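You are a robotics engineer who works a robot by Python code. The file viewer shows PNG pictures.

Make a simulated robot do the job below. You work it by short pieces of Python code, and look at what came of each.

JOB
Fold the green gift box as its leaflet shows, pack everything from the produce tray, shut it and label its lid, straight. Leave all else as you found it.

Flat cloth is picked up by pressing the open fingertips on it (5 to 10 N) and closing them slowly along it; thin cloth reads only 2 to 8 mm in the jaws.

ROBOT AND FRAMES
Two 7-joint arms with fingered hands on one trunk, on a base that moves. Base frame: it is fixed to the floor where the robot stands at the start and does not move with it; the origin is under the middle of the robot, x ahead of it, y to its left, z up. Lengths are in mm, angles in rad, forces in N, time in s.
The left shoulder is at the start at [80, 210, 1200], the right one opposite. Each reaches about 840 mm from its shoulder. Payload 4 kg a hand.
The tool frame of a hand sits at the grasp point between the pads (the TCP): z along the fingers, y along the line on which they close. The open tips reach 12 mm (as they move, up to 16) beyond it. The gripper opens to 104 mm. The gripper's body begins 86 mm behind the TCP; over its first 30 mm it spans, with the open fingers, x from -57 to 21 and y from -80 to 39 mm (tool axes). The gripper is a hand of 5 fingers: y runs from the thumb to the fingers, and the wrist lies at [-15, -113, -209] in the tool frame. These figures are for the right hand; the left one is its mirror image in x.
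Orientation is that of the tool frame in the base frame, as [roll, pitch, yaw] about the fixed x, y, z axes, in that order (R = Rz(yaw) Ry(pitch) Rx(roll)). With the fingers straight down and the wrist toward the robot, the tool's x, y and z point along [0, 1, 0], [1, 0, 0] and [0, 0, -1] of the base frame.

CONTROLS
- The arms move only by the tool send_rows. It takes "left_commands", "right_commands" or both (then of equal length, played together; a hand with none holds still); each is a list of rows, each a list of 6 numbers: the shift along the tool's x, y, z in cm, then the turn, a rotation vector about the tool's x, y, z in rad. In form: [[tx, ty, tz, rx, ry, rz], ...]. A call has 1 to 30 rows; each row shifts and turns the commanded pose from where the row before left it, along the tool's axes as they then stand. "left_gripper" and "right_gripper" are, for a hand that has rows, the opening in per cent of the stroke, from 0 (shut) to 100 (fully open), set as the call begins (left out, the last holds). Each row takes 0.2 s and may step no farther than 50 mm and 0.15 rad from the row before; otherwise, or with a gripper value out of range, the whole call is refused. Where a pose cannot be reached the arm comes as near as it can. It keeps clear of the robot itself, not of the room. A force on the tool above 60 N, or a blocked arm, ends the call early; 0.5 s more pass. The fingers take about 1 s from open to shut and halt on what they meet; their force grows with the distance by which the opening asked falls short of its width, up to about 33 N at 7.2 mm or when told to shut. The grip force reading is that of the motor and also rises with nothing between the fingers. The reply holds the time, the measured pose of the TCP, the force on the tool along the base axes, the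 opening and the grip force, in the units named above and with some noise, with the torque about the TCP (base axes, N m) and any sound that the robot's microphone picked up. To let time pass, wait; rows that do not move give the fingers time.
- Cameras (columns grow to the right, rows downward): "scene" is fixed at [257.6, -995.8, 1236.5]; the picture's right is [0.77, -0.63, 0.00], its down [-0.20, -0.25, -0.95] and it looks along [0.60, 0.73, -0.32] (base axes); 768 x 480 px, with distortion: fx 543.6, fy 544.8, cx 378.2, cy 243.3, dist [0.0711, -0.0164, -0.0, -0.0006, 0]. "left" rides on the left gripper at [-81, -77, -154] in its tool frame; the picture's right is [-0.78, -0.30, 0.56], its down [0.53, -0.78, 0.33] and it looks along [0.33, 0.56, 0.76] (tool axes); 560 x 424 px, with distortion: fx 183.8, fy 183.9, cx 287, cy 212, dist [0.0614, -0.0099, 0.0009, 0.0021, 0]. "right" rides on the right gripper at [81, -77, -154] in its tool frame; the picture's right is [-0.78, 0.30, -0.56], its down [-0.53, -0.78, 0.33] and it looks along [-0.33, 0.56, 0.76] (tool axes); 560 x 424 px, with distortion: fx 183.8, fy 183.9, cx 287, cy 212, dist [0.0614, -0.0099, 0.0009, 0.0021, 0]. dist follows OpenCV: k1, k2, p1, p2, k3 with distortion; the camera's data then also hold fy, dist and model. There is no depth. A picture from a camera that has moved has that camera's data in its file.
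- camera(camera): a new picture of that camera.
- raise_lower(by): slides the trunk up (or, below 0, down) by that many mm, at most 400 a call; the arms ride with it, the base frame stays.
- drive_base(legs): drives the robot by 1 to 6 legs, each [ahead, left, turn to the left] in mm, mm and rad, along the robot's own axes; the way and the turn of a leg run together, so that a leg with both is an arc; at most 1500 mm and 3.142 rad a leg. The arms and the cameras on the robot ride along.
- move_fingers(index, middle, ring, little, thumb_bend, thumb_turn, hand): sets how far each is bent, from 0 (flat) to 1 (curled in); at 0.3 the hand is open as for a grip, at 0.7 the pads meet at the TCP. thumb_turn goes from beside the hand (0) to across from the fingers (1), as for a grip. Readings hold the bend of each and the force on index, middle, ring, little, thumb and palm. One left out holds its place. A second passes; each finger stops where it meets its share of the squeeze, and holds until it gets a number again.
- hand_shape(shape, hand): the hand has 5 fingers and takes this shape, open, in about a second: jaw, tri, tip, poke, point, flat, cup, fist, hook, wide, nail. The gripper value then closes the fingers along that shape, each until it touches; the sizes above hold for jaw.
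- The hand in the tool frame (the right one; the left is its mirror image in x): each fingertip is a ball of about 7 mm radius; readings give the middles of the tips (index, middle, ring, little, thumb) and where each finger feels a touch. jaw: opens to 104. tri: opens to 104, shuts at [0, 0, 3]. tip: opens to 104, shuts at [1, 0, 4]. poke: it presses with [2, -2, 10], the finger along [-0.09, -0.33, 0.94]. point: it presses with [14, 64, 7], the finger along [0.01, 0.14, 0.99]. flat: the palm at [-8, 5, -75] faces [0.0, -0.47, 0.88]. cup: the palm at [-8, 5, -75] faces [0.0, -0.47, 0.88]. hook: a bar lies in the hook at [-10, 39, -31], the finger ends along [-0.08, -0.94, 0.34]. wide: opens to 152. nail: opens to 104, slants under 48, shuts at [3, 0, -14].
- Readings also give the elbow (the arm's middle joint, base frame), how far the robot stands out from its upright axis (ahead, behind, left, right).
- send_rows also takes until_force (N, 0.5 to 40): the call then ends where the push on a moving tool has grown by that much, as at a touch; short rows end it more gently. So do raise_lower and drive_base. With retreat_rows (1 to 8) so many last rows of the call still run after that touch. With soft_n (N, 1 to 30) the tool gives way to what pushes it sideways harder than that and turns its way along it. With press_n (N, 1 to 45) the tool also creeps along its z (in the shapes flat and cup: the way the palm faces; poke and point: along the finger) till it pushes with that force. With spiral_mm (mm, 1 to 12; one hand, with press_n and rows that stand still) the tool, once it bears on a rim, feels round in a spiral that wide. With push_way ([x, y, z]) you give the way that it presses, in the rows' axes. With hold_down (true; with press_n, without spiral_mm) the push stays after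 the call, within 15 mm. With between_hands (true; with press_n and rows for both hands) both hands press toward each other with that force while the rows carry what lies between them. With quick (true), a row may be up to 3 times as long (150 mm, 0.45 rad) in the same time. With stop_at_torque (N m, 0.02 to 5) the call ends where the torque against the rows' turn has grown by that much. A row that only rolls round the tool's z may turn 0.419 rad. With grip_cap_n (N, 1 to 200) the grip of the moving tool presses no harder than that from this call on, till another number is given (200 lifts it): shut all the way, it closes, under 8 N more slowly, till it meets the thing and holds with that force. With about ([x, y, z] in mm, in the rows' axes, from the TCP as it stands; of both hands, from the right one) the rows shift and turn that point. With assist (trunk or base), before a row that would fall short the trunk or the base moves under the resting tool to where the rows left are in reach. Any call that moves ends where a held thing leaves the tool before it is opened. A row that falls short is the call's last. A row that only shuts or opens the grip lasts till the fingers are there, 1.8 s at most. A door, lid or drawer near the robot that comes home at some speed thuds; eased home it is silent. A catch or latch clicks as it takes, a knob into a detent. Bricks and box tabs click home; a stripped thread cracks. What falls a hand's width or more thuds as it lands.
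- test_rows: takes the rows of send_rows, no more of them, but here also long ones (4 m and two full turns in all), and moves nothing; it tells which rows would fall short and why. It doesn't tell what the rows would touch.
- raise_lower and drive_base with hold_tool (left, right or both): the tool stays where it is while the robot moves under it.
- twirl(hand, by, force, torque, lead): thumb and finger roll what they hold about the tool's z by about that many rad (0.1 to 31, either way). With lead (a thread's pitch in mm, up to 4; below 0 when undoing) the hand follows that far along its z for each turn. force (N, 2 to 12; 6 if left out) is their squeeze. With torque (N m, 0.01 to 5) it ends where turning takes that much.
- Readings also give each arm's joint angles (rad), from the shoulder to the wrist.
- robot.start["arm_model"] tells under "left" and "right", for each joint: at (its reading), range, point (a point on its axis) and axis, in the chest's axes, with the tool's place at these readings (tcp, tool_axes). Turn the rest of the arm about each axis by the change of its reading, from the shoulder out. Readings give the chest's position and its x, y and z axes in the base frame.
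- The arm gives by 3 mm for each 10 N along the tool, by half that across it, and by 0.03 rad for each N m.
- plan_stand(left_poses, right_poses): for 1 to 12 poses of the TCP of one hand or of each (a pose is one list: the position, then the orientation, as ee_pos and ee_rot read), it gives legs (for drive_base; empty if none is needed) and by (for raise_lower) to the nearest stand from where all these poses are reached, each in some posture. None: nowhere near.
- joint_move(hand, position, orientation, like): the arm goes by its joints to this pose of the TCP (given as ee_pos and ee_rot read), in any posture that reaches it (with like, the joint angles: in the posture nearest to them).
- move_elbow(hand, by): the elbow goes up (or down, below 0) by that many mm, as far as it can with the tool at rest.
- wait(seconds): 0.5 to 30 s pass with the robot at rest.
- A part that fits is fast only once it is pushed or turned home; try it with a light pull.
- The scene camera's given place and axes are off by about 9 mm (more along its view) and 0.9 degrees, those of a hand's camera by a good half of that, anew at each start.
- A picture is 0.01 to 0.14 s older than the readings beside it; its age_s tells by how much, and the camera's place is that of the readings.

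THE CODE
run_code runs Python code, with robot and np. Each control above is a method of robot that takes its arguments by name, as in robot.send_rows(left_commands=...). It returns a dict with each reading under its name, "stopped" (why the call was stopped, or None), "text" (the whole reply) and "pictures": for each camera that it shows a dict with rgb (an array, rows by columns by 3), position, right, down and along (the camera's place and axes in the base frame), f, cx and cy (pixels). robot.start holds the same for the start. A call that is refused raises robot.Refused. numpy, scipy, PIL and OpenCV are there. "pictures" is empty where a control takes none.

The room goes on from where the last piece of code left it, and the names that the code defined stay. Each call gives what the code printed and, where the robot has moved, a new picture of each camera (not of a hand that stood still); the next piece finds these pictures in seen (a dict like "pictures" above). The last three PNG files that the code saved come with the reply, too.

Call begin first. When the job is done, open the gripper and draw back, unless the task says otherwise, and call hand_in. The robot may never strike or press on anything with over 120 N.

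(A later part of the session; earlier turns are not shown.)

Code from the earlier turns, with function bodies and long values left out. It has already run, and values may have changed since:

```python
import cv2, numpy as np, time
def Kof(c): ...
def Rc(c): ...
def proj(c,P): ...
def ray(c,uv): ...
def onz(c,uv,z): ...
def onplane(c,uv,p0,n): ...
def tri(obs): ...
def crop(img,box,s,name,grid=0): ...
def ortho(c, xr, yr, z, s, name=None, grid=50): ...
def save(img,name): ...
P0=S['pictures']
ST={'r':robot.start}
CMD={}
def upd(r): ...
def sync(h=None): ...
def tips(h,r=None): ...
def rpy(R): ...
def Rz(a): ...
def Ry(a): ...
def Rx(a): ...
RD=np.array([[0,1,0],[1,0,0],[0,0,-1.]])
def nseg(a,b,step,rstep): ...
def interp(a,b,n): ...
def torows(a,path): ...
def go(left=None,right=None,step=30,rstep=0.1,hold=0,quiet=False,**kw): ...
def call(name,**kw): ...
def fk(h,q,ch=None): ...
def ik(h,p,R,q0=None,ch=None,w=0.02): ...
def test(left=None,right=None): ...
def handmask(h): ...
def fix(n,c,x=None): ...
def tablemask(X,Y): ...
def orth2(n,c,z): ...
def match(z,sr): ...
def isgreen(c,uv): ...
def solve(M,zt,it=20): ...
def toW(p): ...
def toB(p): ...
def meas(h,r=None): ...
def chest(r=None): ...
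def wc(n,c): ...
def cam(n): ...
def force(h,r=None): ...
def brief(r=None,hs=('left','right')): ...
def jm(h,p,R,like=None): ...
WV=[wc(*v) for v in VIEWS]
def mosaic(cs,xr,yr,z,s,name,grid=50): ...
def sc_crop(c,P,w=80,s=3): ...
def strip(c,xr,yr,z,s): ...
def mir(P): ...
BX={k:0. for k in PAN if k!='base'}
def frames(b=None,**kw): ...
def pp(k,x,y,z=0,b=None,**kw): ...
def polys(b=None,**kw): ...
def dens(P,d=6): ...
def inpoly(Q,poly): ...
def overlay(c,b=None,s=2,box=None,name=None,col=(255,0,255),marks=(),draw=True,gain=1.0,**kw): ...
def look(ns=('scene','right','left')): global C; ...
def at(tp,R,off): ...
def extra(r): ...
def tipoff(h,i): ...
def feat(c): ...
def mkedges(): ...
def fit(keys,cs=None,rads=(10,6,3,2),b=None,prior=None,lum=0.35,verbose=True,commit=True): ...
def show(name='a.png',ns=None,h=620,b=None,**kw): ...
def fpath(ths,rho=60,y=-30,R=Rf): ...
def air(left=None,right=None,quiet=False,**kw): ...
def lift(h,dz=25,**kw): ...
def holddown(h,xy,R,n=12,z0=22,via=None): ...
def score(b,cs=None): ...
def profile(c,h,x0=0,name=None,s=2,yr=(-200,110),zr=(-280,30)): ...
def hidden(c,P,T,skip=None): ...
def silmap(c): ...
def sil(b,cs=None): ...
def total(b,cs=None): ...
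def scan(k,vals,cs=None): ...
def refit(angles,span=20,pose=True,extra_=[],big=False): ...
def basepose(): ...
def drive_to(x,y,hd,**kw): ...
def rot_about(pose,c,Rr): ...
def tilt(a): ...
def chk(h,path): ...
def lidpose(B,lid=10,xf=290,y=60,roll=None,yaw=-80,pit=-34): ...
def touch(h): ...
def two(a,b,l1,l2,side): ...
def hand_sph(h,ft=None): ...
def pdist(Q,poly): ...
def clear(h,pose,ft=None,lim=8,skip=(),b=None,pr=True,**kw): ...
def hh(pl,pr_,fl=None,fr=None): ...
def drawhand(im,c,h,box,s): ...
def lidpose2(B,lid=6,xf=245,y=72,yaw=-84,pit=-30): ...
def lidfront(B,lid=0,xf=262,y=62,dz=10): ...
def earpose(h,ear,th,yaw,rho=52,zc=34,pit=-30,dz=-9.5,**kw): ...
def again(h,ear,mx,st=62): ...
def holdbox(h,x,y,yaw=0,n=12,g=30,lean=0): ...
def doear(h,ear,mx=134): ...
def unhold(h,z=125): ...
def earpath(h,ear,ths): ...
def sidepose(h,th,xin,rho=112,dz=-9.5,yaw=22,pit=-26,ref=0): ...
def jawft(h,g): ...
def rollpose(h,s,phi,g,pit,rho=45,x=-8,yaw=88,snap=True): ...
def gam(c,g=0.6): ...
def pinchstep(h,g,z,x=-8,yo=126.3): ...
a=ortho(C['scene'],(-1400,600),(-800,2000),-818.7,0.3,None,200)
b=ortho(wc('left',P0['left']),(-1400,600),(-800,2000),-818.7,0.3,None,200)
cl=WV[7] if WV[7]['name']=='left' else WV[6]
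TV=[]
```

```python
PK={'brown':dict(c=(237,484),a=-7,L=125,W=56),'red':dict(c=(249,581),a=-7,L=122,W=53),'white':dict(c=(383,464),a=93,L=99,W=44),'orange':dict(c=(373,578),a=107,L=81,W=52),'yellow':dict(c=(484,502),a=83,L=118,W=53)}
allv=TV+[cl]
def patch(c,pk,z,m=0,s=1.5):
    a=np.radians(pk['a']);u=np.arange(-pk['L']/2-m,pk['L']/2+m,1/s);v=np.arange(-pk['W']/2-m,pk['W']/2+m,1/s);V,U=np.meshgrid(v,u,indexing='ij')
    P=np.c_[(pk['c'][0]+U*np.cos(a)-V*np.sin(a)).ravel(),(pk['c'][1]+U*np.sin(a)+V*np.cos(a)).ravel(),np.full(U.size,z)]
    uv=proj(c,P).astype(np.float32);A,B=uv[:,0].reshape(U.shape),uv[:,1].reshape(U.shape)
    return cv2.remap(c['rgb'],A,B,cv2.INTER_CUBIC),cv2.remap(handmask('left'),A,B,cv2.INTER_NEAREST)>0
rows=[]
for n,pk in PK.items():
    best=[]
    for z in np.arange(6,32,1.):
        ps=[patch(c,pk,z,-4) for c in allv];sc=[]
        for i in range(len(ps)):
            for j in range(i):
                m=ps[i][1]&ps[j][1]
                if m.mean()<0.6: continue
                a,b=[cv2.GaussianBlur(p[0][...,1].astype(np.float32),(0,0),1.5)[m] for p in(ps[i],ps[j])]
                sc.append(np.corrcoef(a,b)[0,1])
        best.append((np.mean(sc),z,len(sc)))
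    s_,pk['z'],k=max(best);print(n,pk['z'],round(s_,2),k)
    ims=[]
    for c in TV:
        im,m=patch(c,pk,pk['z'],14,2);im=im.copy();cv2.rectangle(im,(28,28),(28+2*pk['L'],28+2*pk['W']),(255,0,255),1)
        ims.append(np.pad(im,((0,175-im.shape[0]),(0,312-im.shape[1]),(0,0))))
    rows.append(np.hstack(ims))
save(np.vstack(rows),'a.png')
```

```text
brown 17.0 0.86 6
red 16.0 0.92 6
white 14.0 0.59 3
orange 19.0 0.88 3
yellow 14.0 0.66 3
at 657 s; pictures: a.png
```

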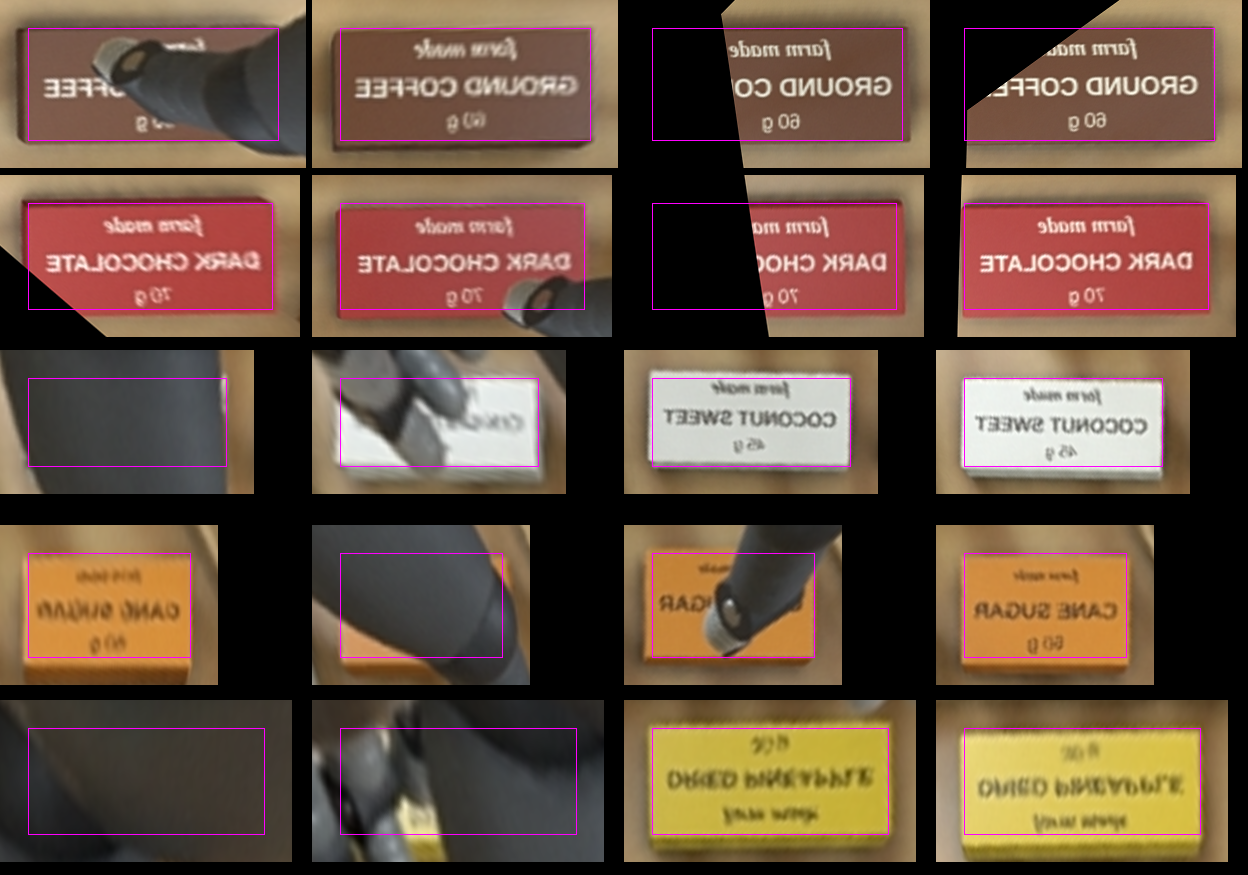

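```python
PK['red']['c']=(249,582.5);PK['red']['W']=54
def pickpose(pk,yaw,z):
    R=Rz(yaw)@RD@Rx(-0.8)
    return (np.array([pk['c'][0],pk['c'][1],z])-R@np.array([3.,0,0]),R)
def pick(n,yaw,extra_open=16,cap=10):
    pk=PK[n];g=(pk['W']+extra_open)/1.04
    hi=pickpose(pk,yaw,90);lo=pickpose(pk,yaw,pk['z']+17)
    t=robot.test_rows(left_commands=torows(CMD['left'],[hi,pickpose(pk,yaw,14)]))
    if 'every row' not in t['text']: print(t['text'][:400]);return False
    air(left=hi,left_gripper=g,grip_cap_n=200,quiet=True);air(left=lo,step=15,hold=3)
    print(' elbow',toW(ST['r']['left_elbow']))
    r=go(left=pickpose(pk,yaw,8),step=2,until_force=2.5);touch('left')
    zt=meas('left')[0][2]
    if zt>pk['z']+8: print('touched early',zt);return False
    r=go(left=CMD['left'],hold=10,left_gripper=0,grip_cap_n=cap);touch('left')
    pk['zgrip']=meas('left')[0][2];p,R=CMD['left']
    r=go(left=[(p+[0,0,15],R),(p+[0,0,70],R)],step=8,hold=3);touch('left')
    return abs(r['left_gripper_width']-pk['W'])<7
print(pick('brown',-97))
```

```text
L [234.3 484.9  33.7] F [-0.3  0.1  0.6] w 72.4 ff [0.0, 0.0, 0.1, 0.0, 0.0, 0.1]  err [ 0.3  0.5 -0.3]
 elbow [-28.87 586.51 164.1 ]
   >> STOP:stopped in row 10 (left hand): the force on the tool changed by as much as was asked; the commanded pose now l
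  L [234.5 485.   19. ] F [0.1 0.2 0.3] w 72.4 ff [0.0, 0.1, 0.0, 0.1, 0.5, 0.0]  err [0. 0. 0.]
   left_touch: [-, -, -, -, [-4.5, -49.2, 11.6]]
  L [234.5 485.1  19.3] F [0.2 0.4 1.2] w 50.7 ff [5.0, 3.2, 1.3, 0.1, 10.9, 0.0]  err [-0.   0.2  0.3]
   left_touch: [[-5.6, 26.8, 4.3], [11.3, 27.2, 5.9], [27.4, 25.4, 0.7], -, [-0.6, -32.8, 3.9]]
  L [232.1 484.6  90.3] F [ 0.1 -0.3 -1. ] w 50.8 ff [5.6, 2.9, 1.2, 0.0, 9.7, 0.0]  err [-2.4 -0.3  1.3]
   left_touch: [[-6.1, 27.3, 4.3], [10.9, 26.6, 3.8], [27.0, 25.9, 1.5], -, [0.5, -31.2, 3.8]]
True
at 672 s; pictures: scene, left
```

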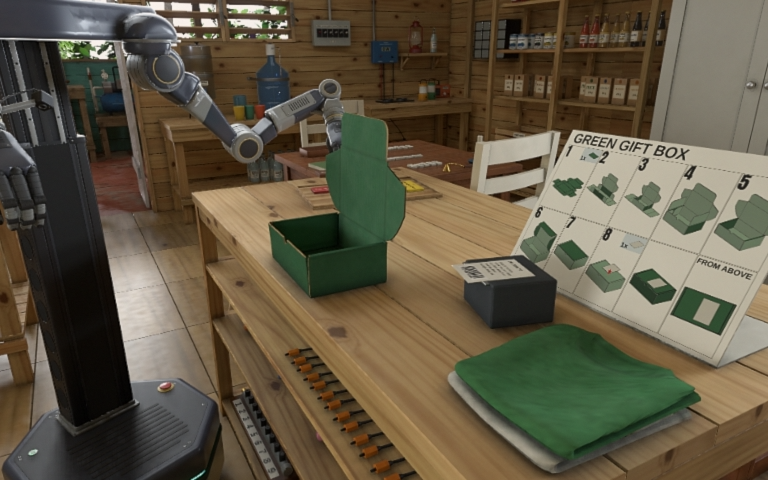

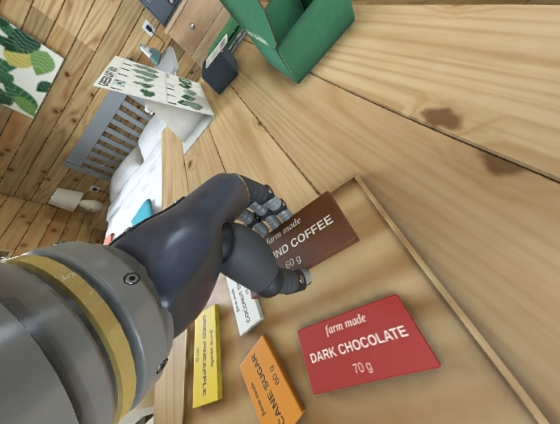

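```python
def packcorners(n,pose=None):
    pk=PK[n];p,R=pose or meas('left');zt=pk['zgrip']-pk['z']
    return np.array([[3+a*pk['L']/2,b*pk['W']/2,zt] for a,b in((1,1),(1,-1),(-1,-1),(-1,1))])@R.T+p
def carry(n,yb,xb=1):
    R=Rz(BX['yaw']-90)@RD@Rx(-0.8);c=pp('base',xb,yb,0)
    p,R0_=CMD['left']
    way=[(np.r_[p[:2],110],R0_),(np.array([0,330,125.]),Rz(-80)@RD),(np.r_[c[0]-22,130,125],R),(np.r_[c[0]-10,c[1],122],R),(np.r_[c[:2],112],R)]
    t=robot.test_rows(left_commands=torows(CMD['left'],way+[(np.r_[c[:2],15],R)]))
    if 'every row' not in t['text']: print(t['text'][:400]);return False
    r=go(left=way,step=25,rstep=0.1,hold=3,quiet=True)
    if r.get('stopped'): return False
    tgt=CMD['left'];sync('left');go(left=tgt,hold=2)
    clear('left',(np.r_[c[:2],15],R),skip=('base','table'),lim=12)
    look(('scene','left'));ims=[]
    for k,s,box in(('left',3,(200,110,430,330)),('scene',4.4,(260,130,410,280))):
        im=overlay(C[k],s=s,box=box);uv=(proj(C[k],dens(packcorners(n),4))-box[:2]+.5)*s
        for u,v in uv: cv2.circle(im,(int(u),int(v)),1,(0,255,255),-1)
        ims.append(im[:660])
    save(np.hstack(ims),'a.png');return True
print(carry('brown',-33))
```

```text
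L [ -2.  -39.9 112.9] F [ 0.2 -0.  -0.1] w 51.5 ff [5.7, 2.8, 1.2, 0.0, 9.9, 0.0]  err [-0.8 -1.8  0.9]
   [ -1. -38.  15.] {} 
True
at 681 s; pictures: scene, left, a.png
```

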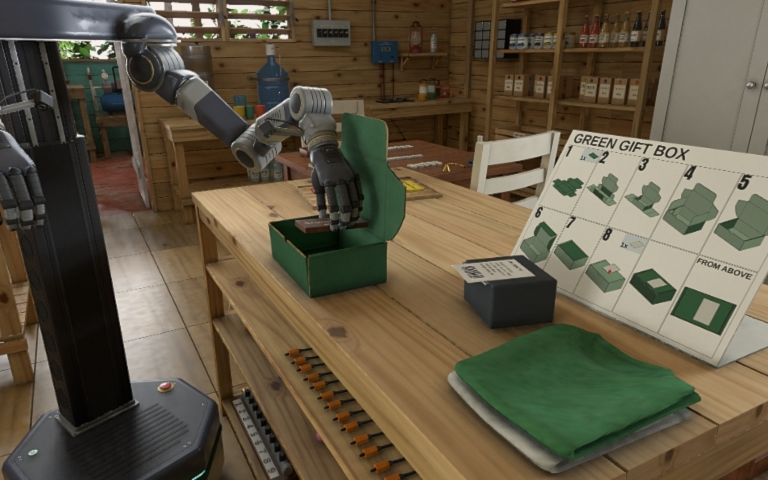

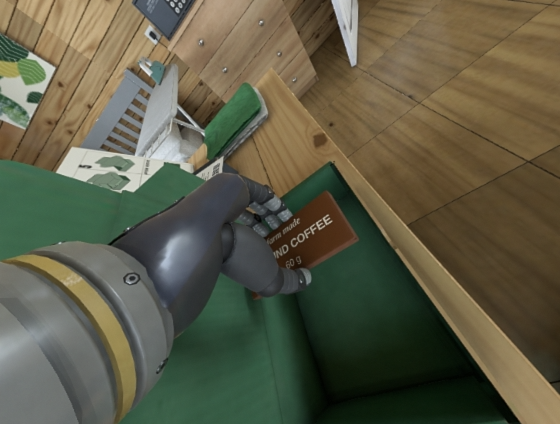

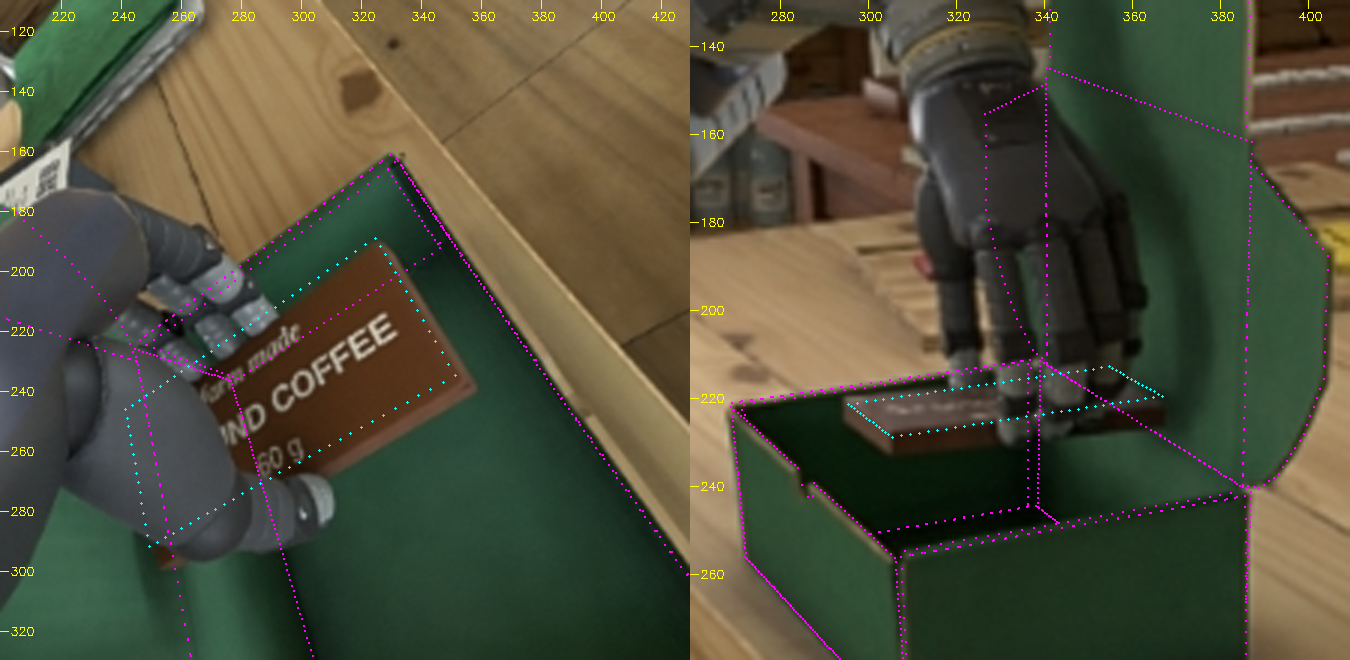

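```python
def place(n,zexp):
    p,R=CMD['left']
    r=go(left=(np.r_[p[:2],zexp+10],R),step=10,until_force=4,quiet=True)
    if r.get('stopped'): print('early stop');brief(r,('left',));return False
    r=go(left=(np.r_[p[:2],zexp-7],R),step=2,until_force=2.5);touch('left')
    go(left=CMD['left'],hold=5,left_gripper=(PK[n]['W']+11)/1.04,quiet=True)
    p,R=CMD['left'];go(left=[(p+[0,0,20],R),(np.r_[p[0]-12,p[1],122],R)],step=14,hold=2)
    look(('scene','left'));save(crop(gam(C['left']),(190,130,470,400),2.5,None),'a.png')
    p,R=CMD['left']
    go(left=[(np.r_[p[0]-10,130,125],R),(np.array([0,330,125.]),Rz(-80)@RD)],quiet=True)
    return True
print(place('brown',15))
```

```text
>> STOP:stopped in row 8 (left hand): the force on the tool changed by as much as was asked; the commanded pose now li
  L [ -2.4 -40.6  16. ] F [0.5 0.  0. ] w 50.8 ff [5.3, 2.5, 2.0, 0.0, 9.9, 0.0]  err [0. 0. 0.]
   left_touch: [[-6.1, 26.9, 4.8], [11.1, 25.7, 4.2], [26.6, 26.0, 2.2], -, [-0.9, -31.0, 3.3]]
  L [-13.9 -40.9 122.5] F [-0.1  0.5 -0.5] w 66.4 ff [0.0, 0.0, 0.1, 0.1, 0.0, 0.0]  err [ 0.5 -0.3  0.5]
True
at 694 s; pictures: scene, left, a.png
```

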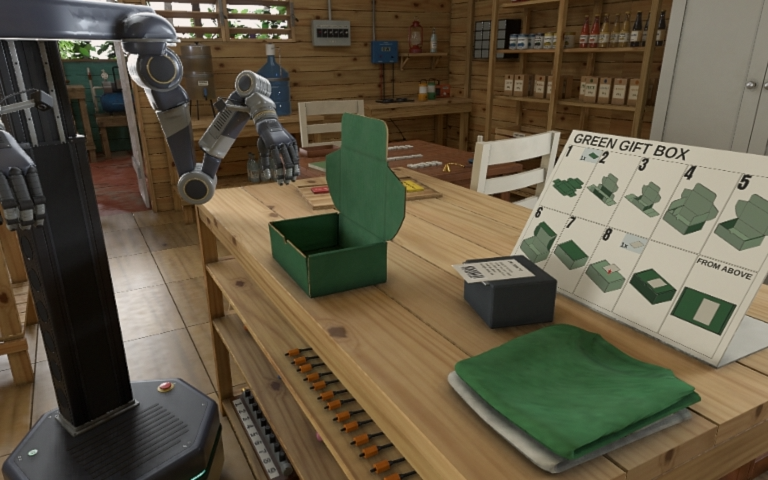

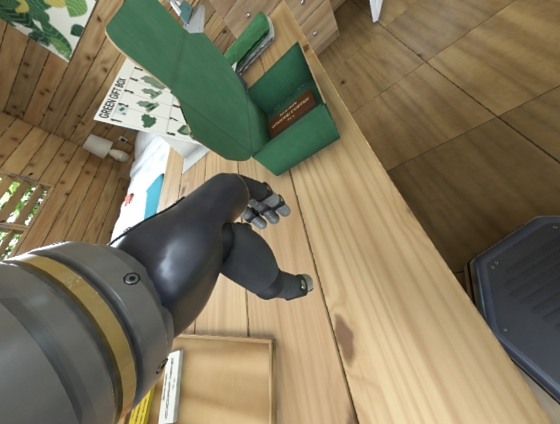

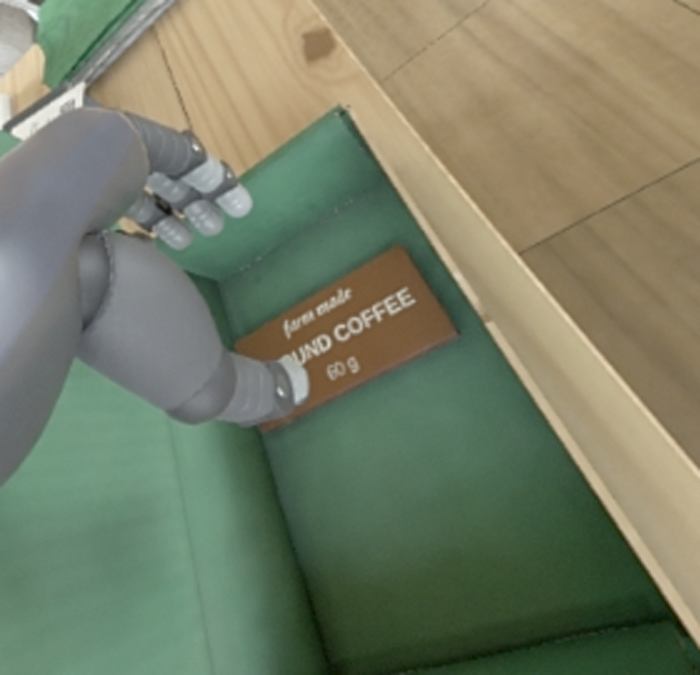

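```python
ok=pick('red',-97)
if ok: print(carry('red',52))
```

```text
L [247.  581.6  33.6] F [ 0.4  0.1 -0.8] w 69.2 ff [0.0, 0.0, 0.1, 0.0, 0.0, 0.0]  err [ 1.  -1.3  0.6]
 elbow [-20.08 641.34 205.2 ]
   >> STOP:stopped in row 10 (left hand): the force on the tool changed by as much as was asked; the commanded pose now l
  L [247.6 580.3  18.6] F [ 0.5 -0.2 -0.2] w 69.2 ff [0.0, 0.0, 0.0, 0.1, 0.2, 0.1]  err [0. 0. 0.]
  L [247.5 580.4  18.9] F [0.2 0.2 1.1] w 50.1 ff [4.9, 2.8, 2.0, 0.1, 10.7, 0.1]  err [-0.   0.1  0.3]
   left_touch: [[-6.5, 26.9, 3.2], [11.5, 26.7, 4.5], [27.8, 27.1, 3.4], -, [-0.7, -29.9, 3.9]]
  L [247.8 580.8  88.6] F [-0.1  0.3 -0.7] w 49.6 ff [5.7, 3.3, 0.6, 0.1, 9.5, 0.0]  err [ 0.2  0.6 -0. ]
   left_touch: [[-5.7, 27.0, 4.7], [10.8, 27.0, 5.8], [26.4, 27.1, 5.8], -, [-0.1, -28.8, 2.7]]
  L [ -2.1  48.5 111.5] F [-0.5  0.3 -0.7] w 49.0 ff [4.9, 3.4, 0.5, 0.1, 9.3, 0.1]  err [-1.1  1.6 -0.5]
   [-1. 47. 15.] {} eFL:thumb 0; eBL:thumb 6; sL:thumb 3; pL:thumb 3; iL:thumb -3
True
at 717 s; pictures: scene, left, a.png
```

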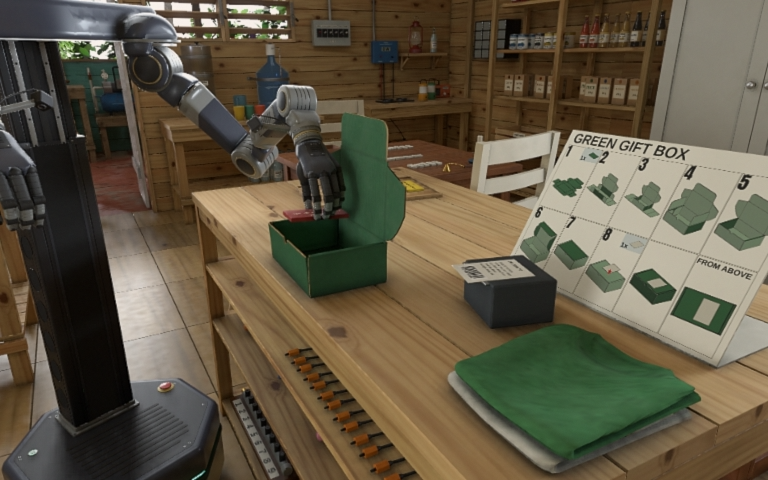

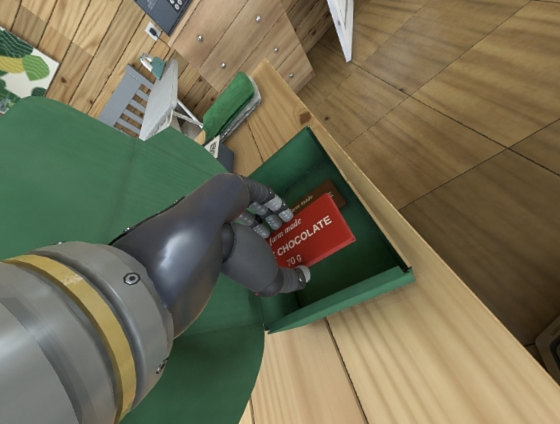

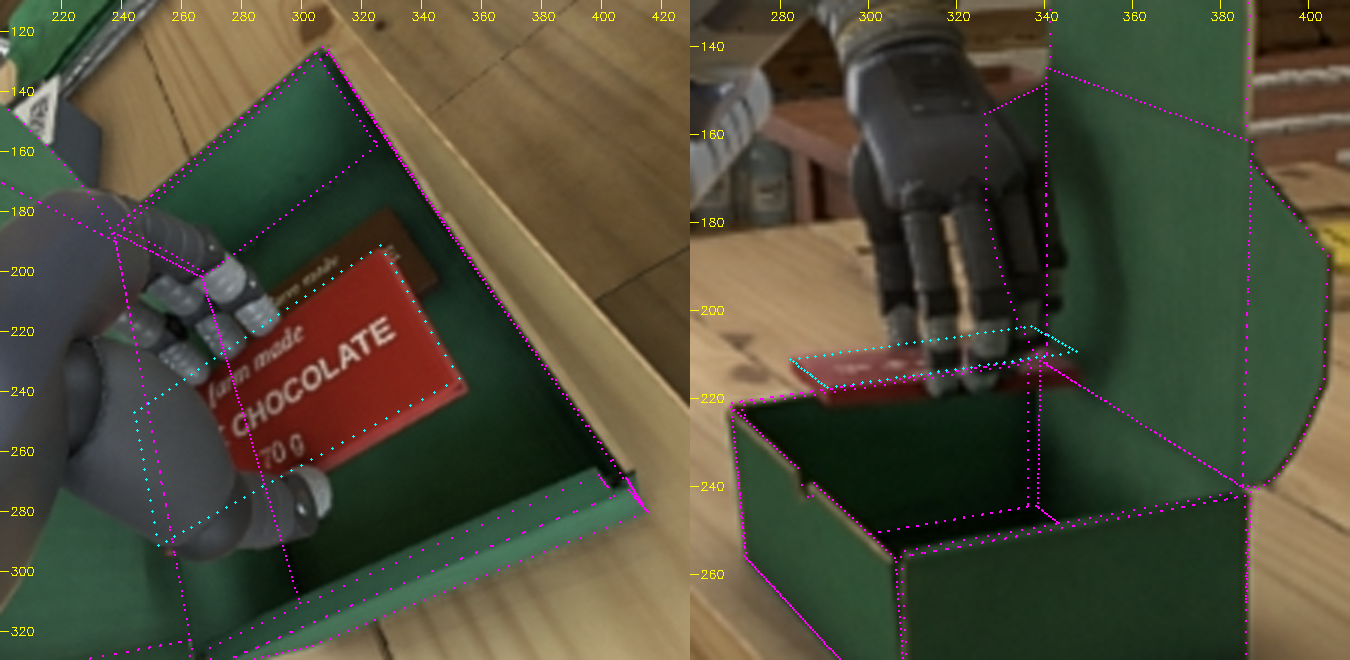

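```python
p,R=CMD['left'];go(left=(p+[0,-6.5,0],R),hold=1)
print(place('red',15))
```

```text
L [ -1.4  42.2 111.3] F [-0.4 -0.4  0.3] w 49.0 ff [5.0, 3.3, 0.4, 0.0, 9.2, 0.0]  err [-0.4  1.8 -0.7]
   >> STOP:stopped in row 5 (left hand): the force on the tool changed by as much as was asked; the commanded pose now li
  L [ 0.5 40.7 22.6] F [-0.4  3.3  5.9] w 45.4 ff [4.4, 3.2, 0.0, 0.0, 7.6, 0.0]  err [0. 0. 0.]
   left_touch: [[-7.2, 26.9, 10.3], [12.7, 28.6, 11.1], -, -, [-0.4, -25.9, 4.4]]
  L [-11.9  40.8 117.7] F [-0.1 -0.   0.3] w 64.3 ff [0.0, 0.0, 0.0, 0.0, 0.1, 0.1]  err [-0.4  0.1 -4.3]
True
at 731 s; pictures: scene, left, a.png
```

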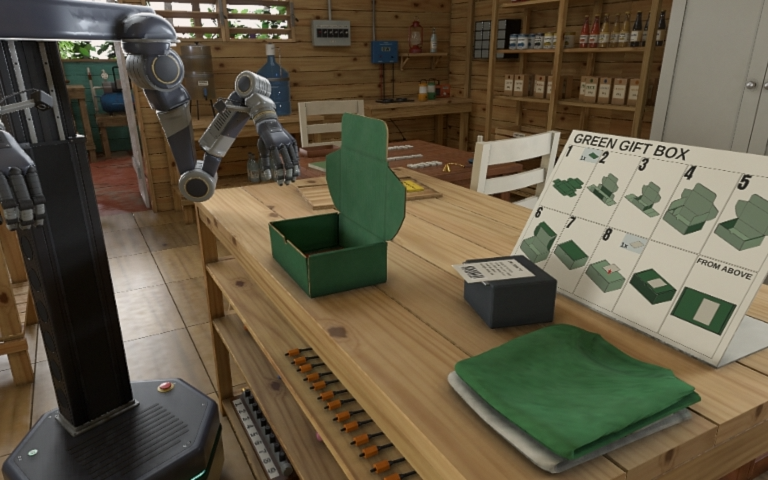

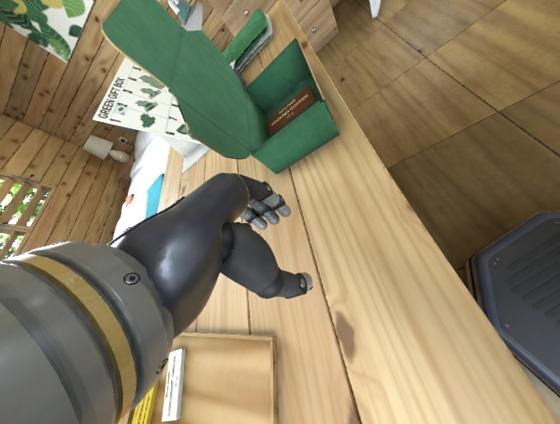

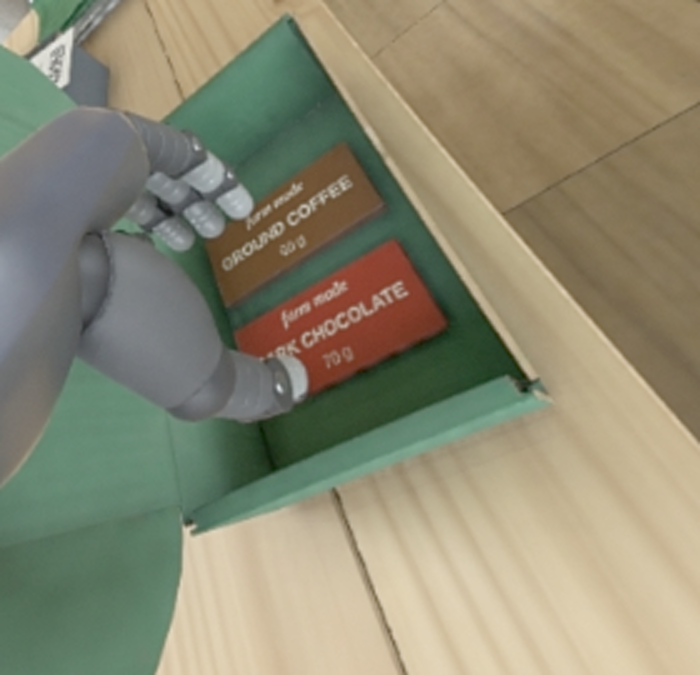

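```python
ortho(gam(C['left']),(-100,100),(-140,130),13,3,'b.png',25)
air(left=(np.array([200,480,125.]),Rz(-30)@RD),quiet=True)
ok=pick('orange',17)
if ok:
    p,R=CMD['left'];go(left=[(np.r_[p[:2],115],R),(np.array([180,480,125.]),Rz(-30)@RD)],quiet=True)
    print(carry('orange',42))
```

```text
L [374.4 576.4  36.4] F [-0.  -0.3  0.6] w 67.2 ff [0.0, 0.0, 0.1, 0.0, 0.0, 0.0]  err [0.6 1.3 0.4]
 elbow [-30.51 569.2  157.2 ]
   >> STOP:stopped in row 12 (left hand): the force on the tool changed by as much as was asked; the commanded pose now l
  L [373.9 575.9  18.8] F [ 0.  -0.2  0.2] w 67.8 ff [0.1, 0.0, 0.0, 0.0, 0.3, 0.0]  err [0. 0. 0.]
  L [373.8 575.9  19. ] F [-0.3  0.1  0.9] w 48.8 ff [5.2, 2.8, 1.6, 0.1, 10.3, 0.1]  err [-0.1 -0.   0.2]
   left_touch: [[-6.2, 25.5, 3.5], [11.3, 25.5, 4.0], [26.9, 25.8, 2.4], -, [-1.4, -29.8, 4.4]]
  L [374.3 575.5  89.1] F [-0.3 -0.1 -1. ] w 48.8 ff [5.0, 3.0, 1.6, 0.0, 9.8, 0.1]  err [ 0.4 -0.4  0.3]
   left_touch: [[-5.4, 26.3, 4.0], [10.4, 26.3, 4.6], [26.7, 25.2, 2.5], -, [0.1, -29.1, 2.6]]
  L [ -0.7  36.4 112.9] F [ 0.5  0.4 -0.7] w 48.2 ff [5.9, 3.4, 0.7, 0.0, 10.0, 0.1]  err [ 0.4 -0.5  0.9]
   [-1. 37. 15.] {} eFL:thumb 11; iL:thumb 8
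True
at 757 s; pictures: scene, left, b.png, a.png
```

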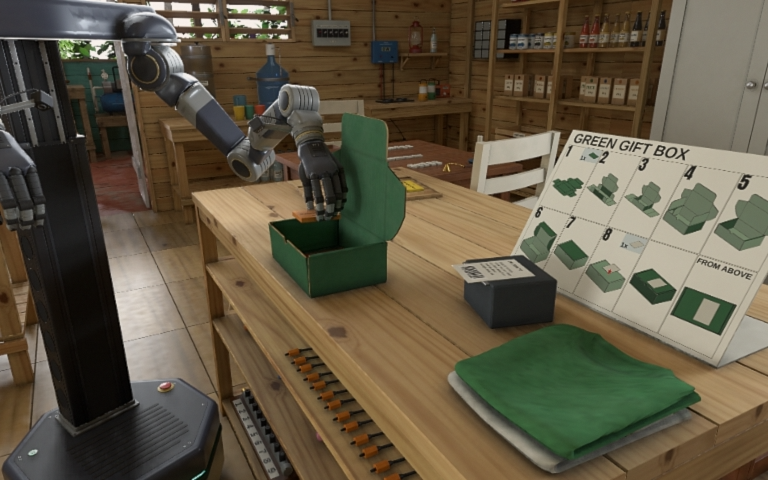

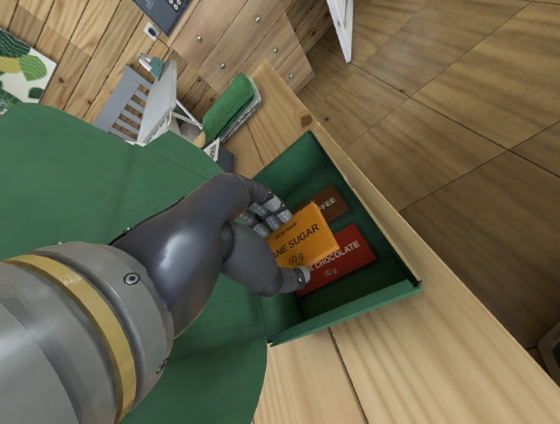

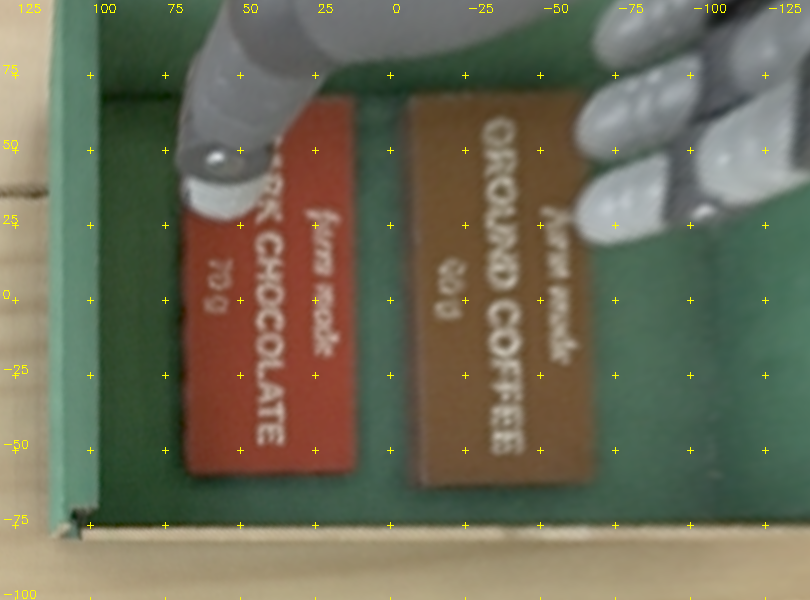

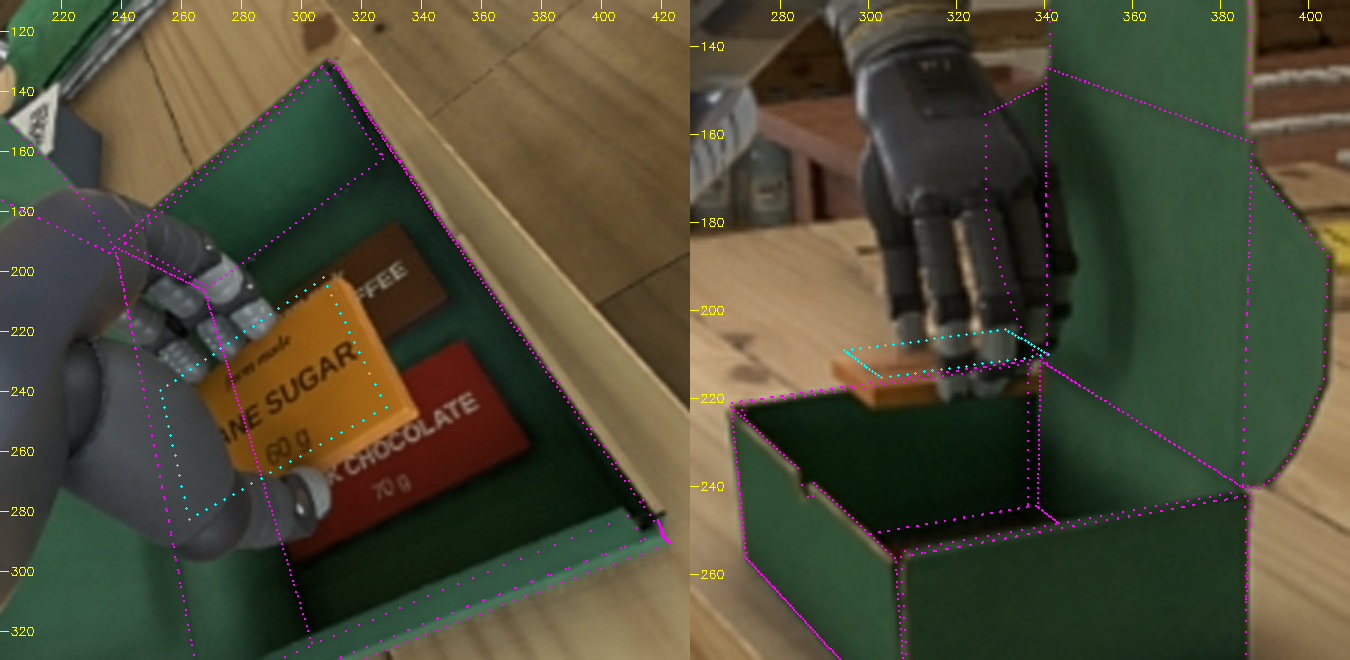

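```python
p,R=CMD['left'];go(left=(p+[3,3,0],R),hold=1,quiet=True)
print(place('orange',26))
air(left=[(np.array([200,480,125.]),Rz(-30)@RD),(np.array([400,560,110.]),Rz(0)@Ry(-8)@RD)],quiet=True)
c=cam('left');allv.append(c)
t=test(left=[pickpose(PK['yellow'],-7,90),pickpose(PK['yellow'],-7,16)])
save(np.hstack([ortho(k,(330,550),(400,620),14,2.5,None,25) for k in(c,TV[2])]),'b.png')
```

```text
>> STOP:stopped in row 8 (left hand): the force on the tool changed by as much as was asked; the commanded pose now li
  L [ 1.  39.4 25.4] F [-0.9 -1.3  1.3] w 48.1 ff [5.7, 3.3, 2.5, 0.0, 9.6, 0.0]  err [0. 0. 0.]
   left_touch: [[-5.8, 25.6, 4.5], [10.9, 25.9, 4.2], [26.7, 26.0, 3.0], -, [-0.1, -29.6, 3.5]]
  L [-11.1  38.8 122.7] F [ 0.2 -0.5  0.2] w 63.7 ff [0.0, 0.0, 0.0, 0.0, 0.0, 0.0]  err [-0.2 -0.5  0.7]
True
TEST left hand would fall short: row 2 (row 2: joint 4 at its end (1 is at the shoulder); short by 38.0 mm and 0.0 rad; the last pose is in reach with the trunk moved by -50.0 mm; with assist the robot looks for a place from which the rows are in reach)
left fingertips at the last pose, as now bent (base frame): [[1423.0, 256.0, 833.0], [1428.0, 273.0, 833.0], [1434.0, 288.0, 836.0], [1440.0, 301.0, 849.0], [1351.0, 287.0, 833.0]]
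at 774 s; pictures: scene, left, a.png, b.png
```

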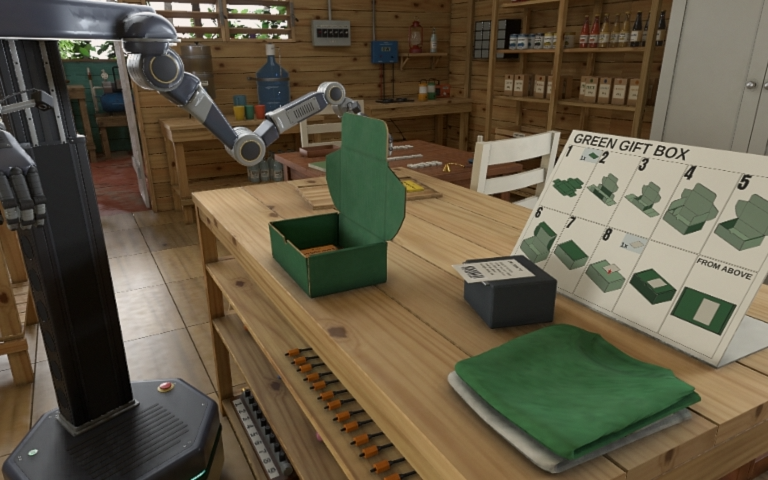

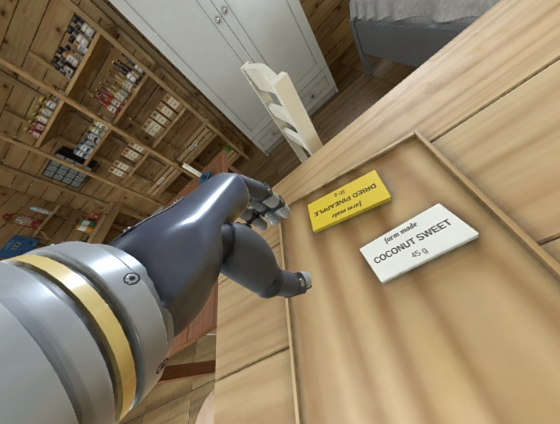

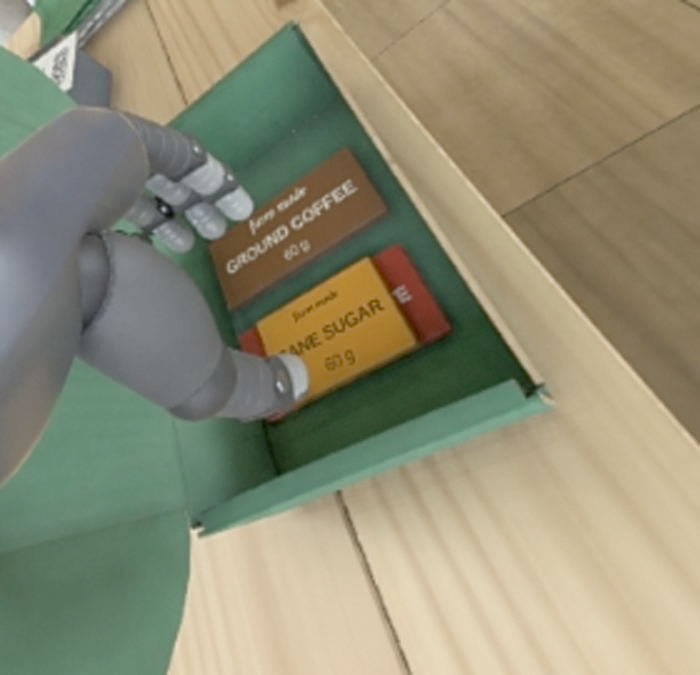

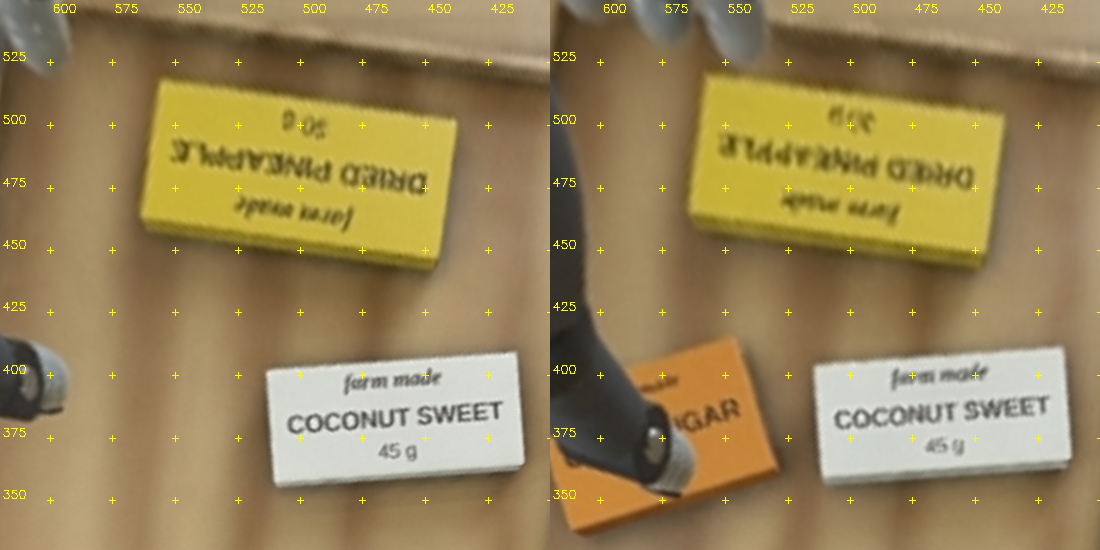

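```python
PK['yellow'].update(c=(479.5,501.5),W=54,z=15.5,a=82.5);PK['white'].update(c=(382,462.5),W=46,z=15.5,a=93.7)
air(left=pickpose(PK['yellow'],-7.5,125),quiet=True)
call('raise_lower',by=-70);call('wait',seconds=.5);sync();brief();print(toW(ST['r']['left_elbow']),chest()[0])
t=test(left=[pickpose(PK['yellow'],-7.5,55),pickpose(PK['yellow'],-7.5,14)])
```

```text
L [479.  499.5  55.4] F [0.1 0.  0.3] w 63.3 ff [0.0, 0.0, 0.0, 0.0, 0.1, 0.0]  err [0. 0. 0.]
  R [-485.9   30.   100.2] F [-0.6  0.  -0.1] w 36.9 ff [0.1, 0.0, 0.0, 0.0, 0.0, 0.0]  err [0. 0. 0.]
[ 62.84 532.6  217.9 ] [-441.72  496.2   312.  ]
TEST every row is in reach
left fingertips at the last pose, as now bent (base frame): [[1418.0, 260.0, 829.0], [1423.0, 276.0, 829.0], [1429.0, 292.0, 832.0], [1435.0, 305.0, 845.0], [1347.0, 291.0, 829.0]]
at 779 s; pictures: scene, right, left
```

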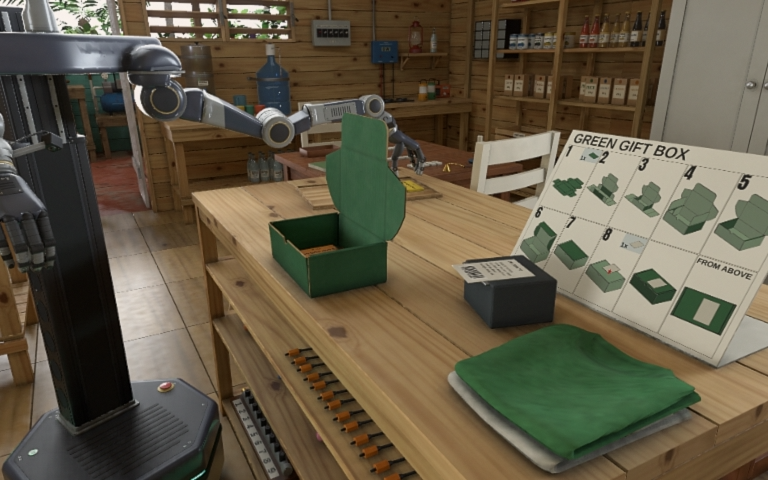

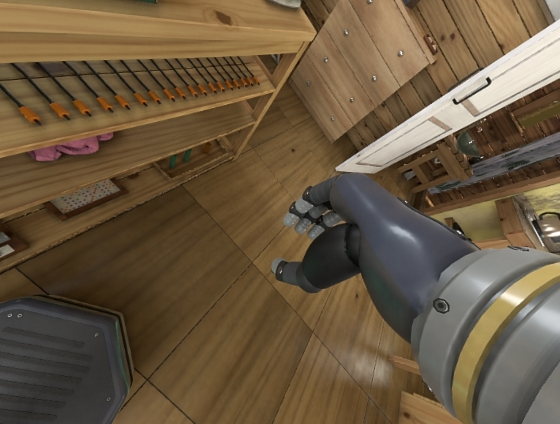

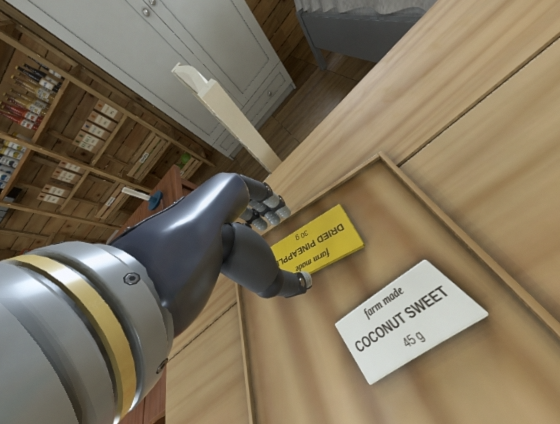

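```python
c=wc('left',seen['left']);a=ortho(c,(330,550),(400,620),15.5,2.5,None,25)
ok=pick('yellow',-7.5,extra_open=12);print(ok)
save(a,'a.png')
```

```text
L [480.5 497.8  32.2] F [-0.2  0.2  0. ] w 66.1 ff [0.1, 0.0, 0.0, 0.0, 0.0, 0.0]  err [ 1.4 -0.7 -0.3]
 elbow [ 67.82 529.37 216.3 ]
   >> STOP:stopped in row 9 (left hand): the force on the tool changed by as much as was asked; the commanded pose now li
  L [480.8 498.4  19.8] F [-0.2 -0.8  0.7] w 66.1 ff [0.0, 0.0, 0.0, 0.0, 0.6, 0.0]  err [0. 0. 0.]
   left_touch: [-, -, -, -, [-3.4, -45.9, 10.4]]
  L [480.8 498.4  19.9] F [-0.4  0.2  0.9] w 50.3 ff [4.7, 2.8, 1.5, 0.1, 9.8, 0.0]  err [0.  0.  0.1]
   left_touch: [[-6.6, 25.0, 4.8], [11.2, 25.8, 4.3], [26.6, 26.2, 3.0], -, [-0.7, -29.5, 3.7]]
  L [479.7 499.5  89.6] F [ 0.2 -0.  -0.4] w 50.3 ff [4.8, 3.1, 1.2, 0.1, 9.1, 0.0]  err [-1.1  1.1 -0.2]
   left_touch: [[-5.9, 25.5, 4.1], [12.0, 26.3, 3.5], [27.2, 25.8, 4.2], -, [0.3, -28.7, 3.0]]
True
at 791 s; pictures: scene, left, a.png
```

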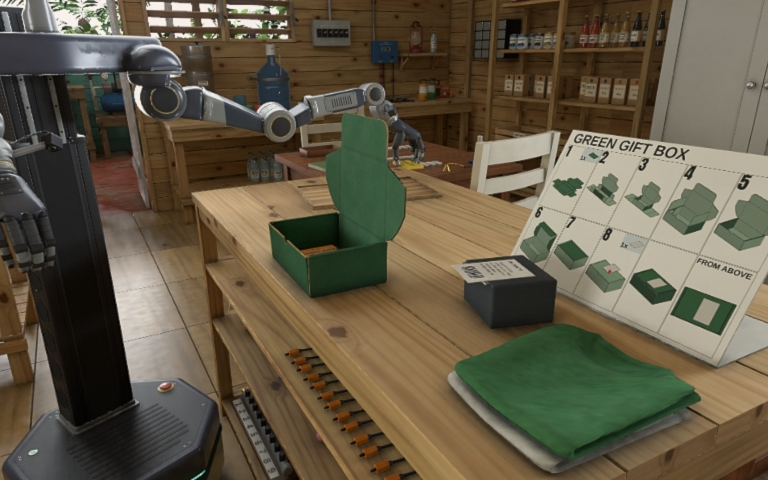

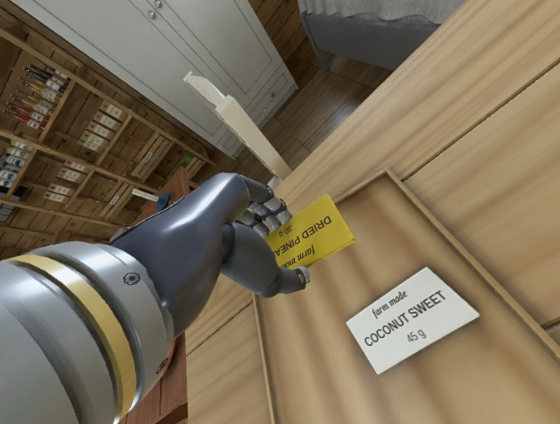

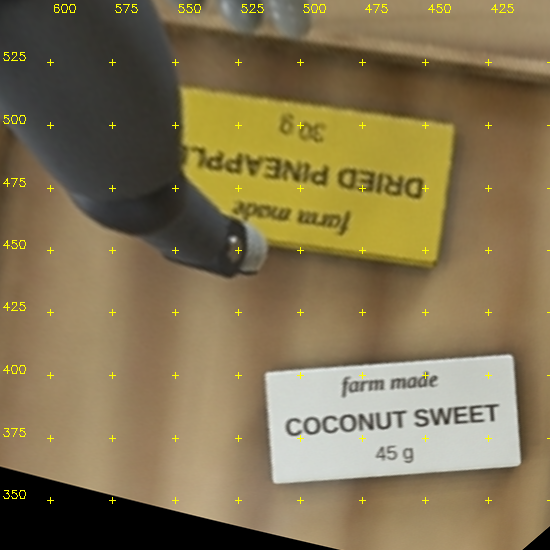

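```python
call('raise_lower',by=70);call('wait',seconds=.5);sync()
p,R=CMD['left'];r=go(left=[(np.array([380,500,135.]),R),(np.array([180,480,125.]),Rz(-30)@RD)])
if not r.get('stopped') and carry('yellow',-36) and ST['r']['left_gripper_width']>45:
    import shutil;shutil.copy('a.png','b.png')
    print(place('yellow',26))
```

```text
L [179.5 478.8 124.4] F [-0.5  0.1 -0.4] w 50.0 ff [5.5, 3.2, 0.9, 0.1, 9.2, 0.0]  err [-0.5 -1.2 -0.6]
  L [ -0.2 -42.3 110.5] F [ 0.1  0.3 -0.2] w 49.6 ff [5.5, 3.7, 0.5, 0.0, 9.6, 0.0]  err [ 0.9 -1.2 -1.5]
   [ -1. -41.  15.] {} iR:middle 10; iR:ring 11
   >> STOP:stopped in row 5 (left hand): the force on the tool changed by as much as was asked; the commanded pose now li
  L [  1.5 -45.2  32.6] F [0.6 0.4 3.1] w 46.8 ff [5.1, 5.0, 0.1, 0.0, 8.3, 0.0]  err [0. 0. 0.]
   left_touch: [[-9.0, 28.7, 10.3], [14.3, 30.2, 11.2], -, -, [0.7, -26.4, 3.7]]
  L [-12.9 -42.6 120.2] F [-0.   0.2  0.1] w 63.8 ff [0.0, 0.0, 0.0, 0.1, 0.1, 0.1]  err [-2.4  2.6 -1.8]
True
at 817 s; pictures: scene, right, left, b.png, a.png
```

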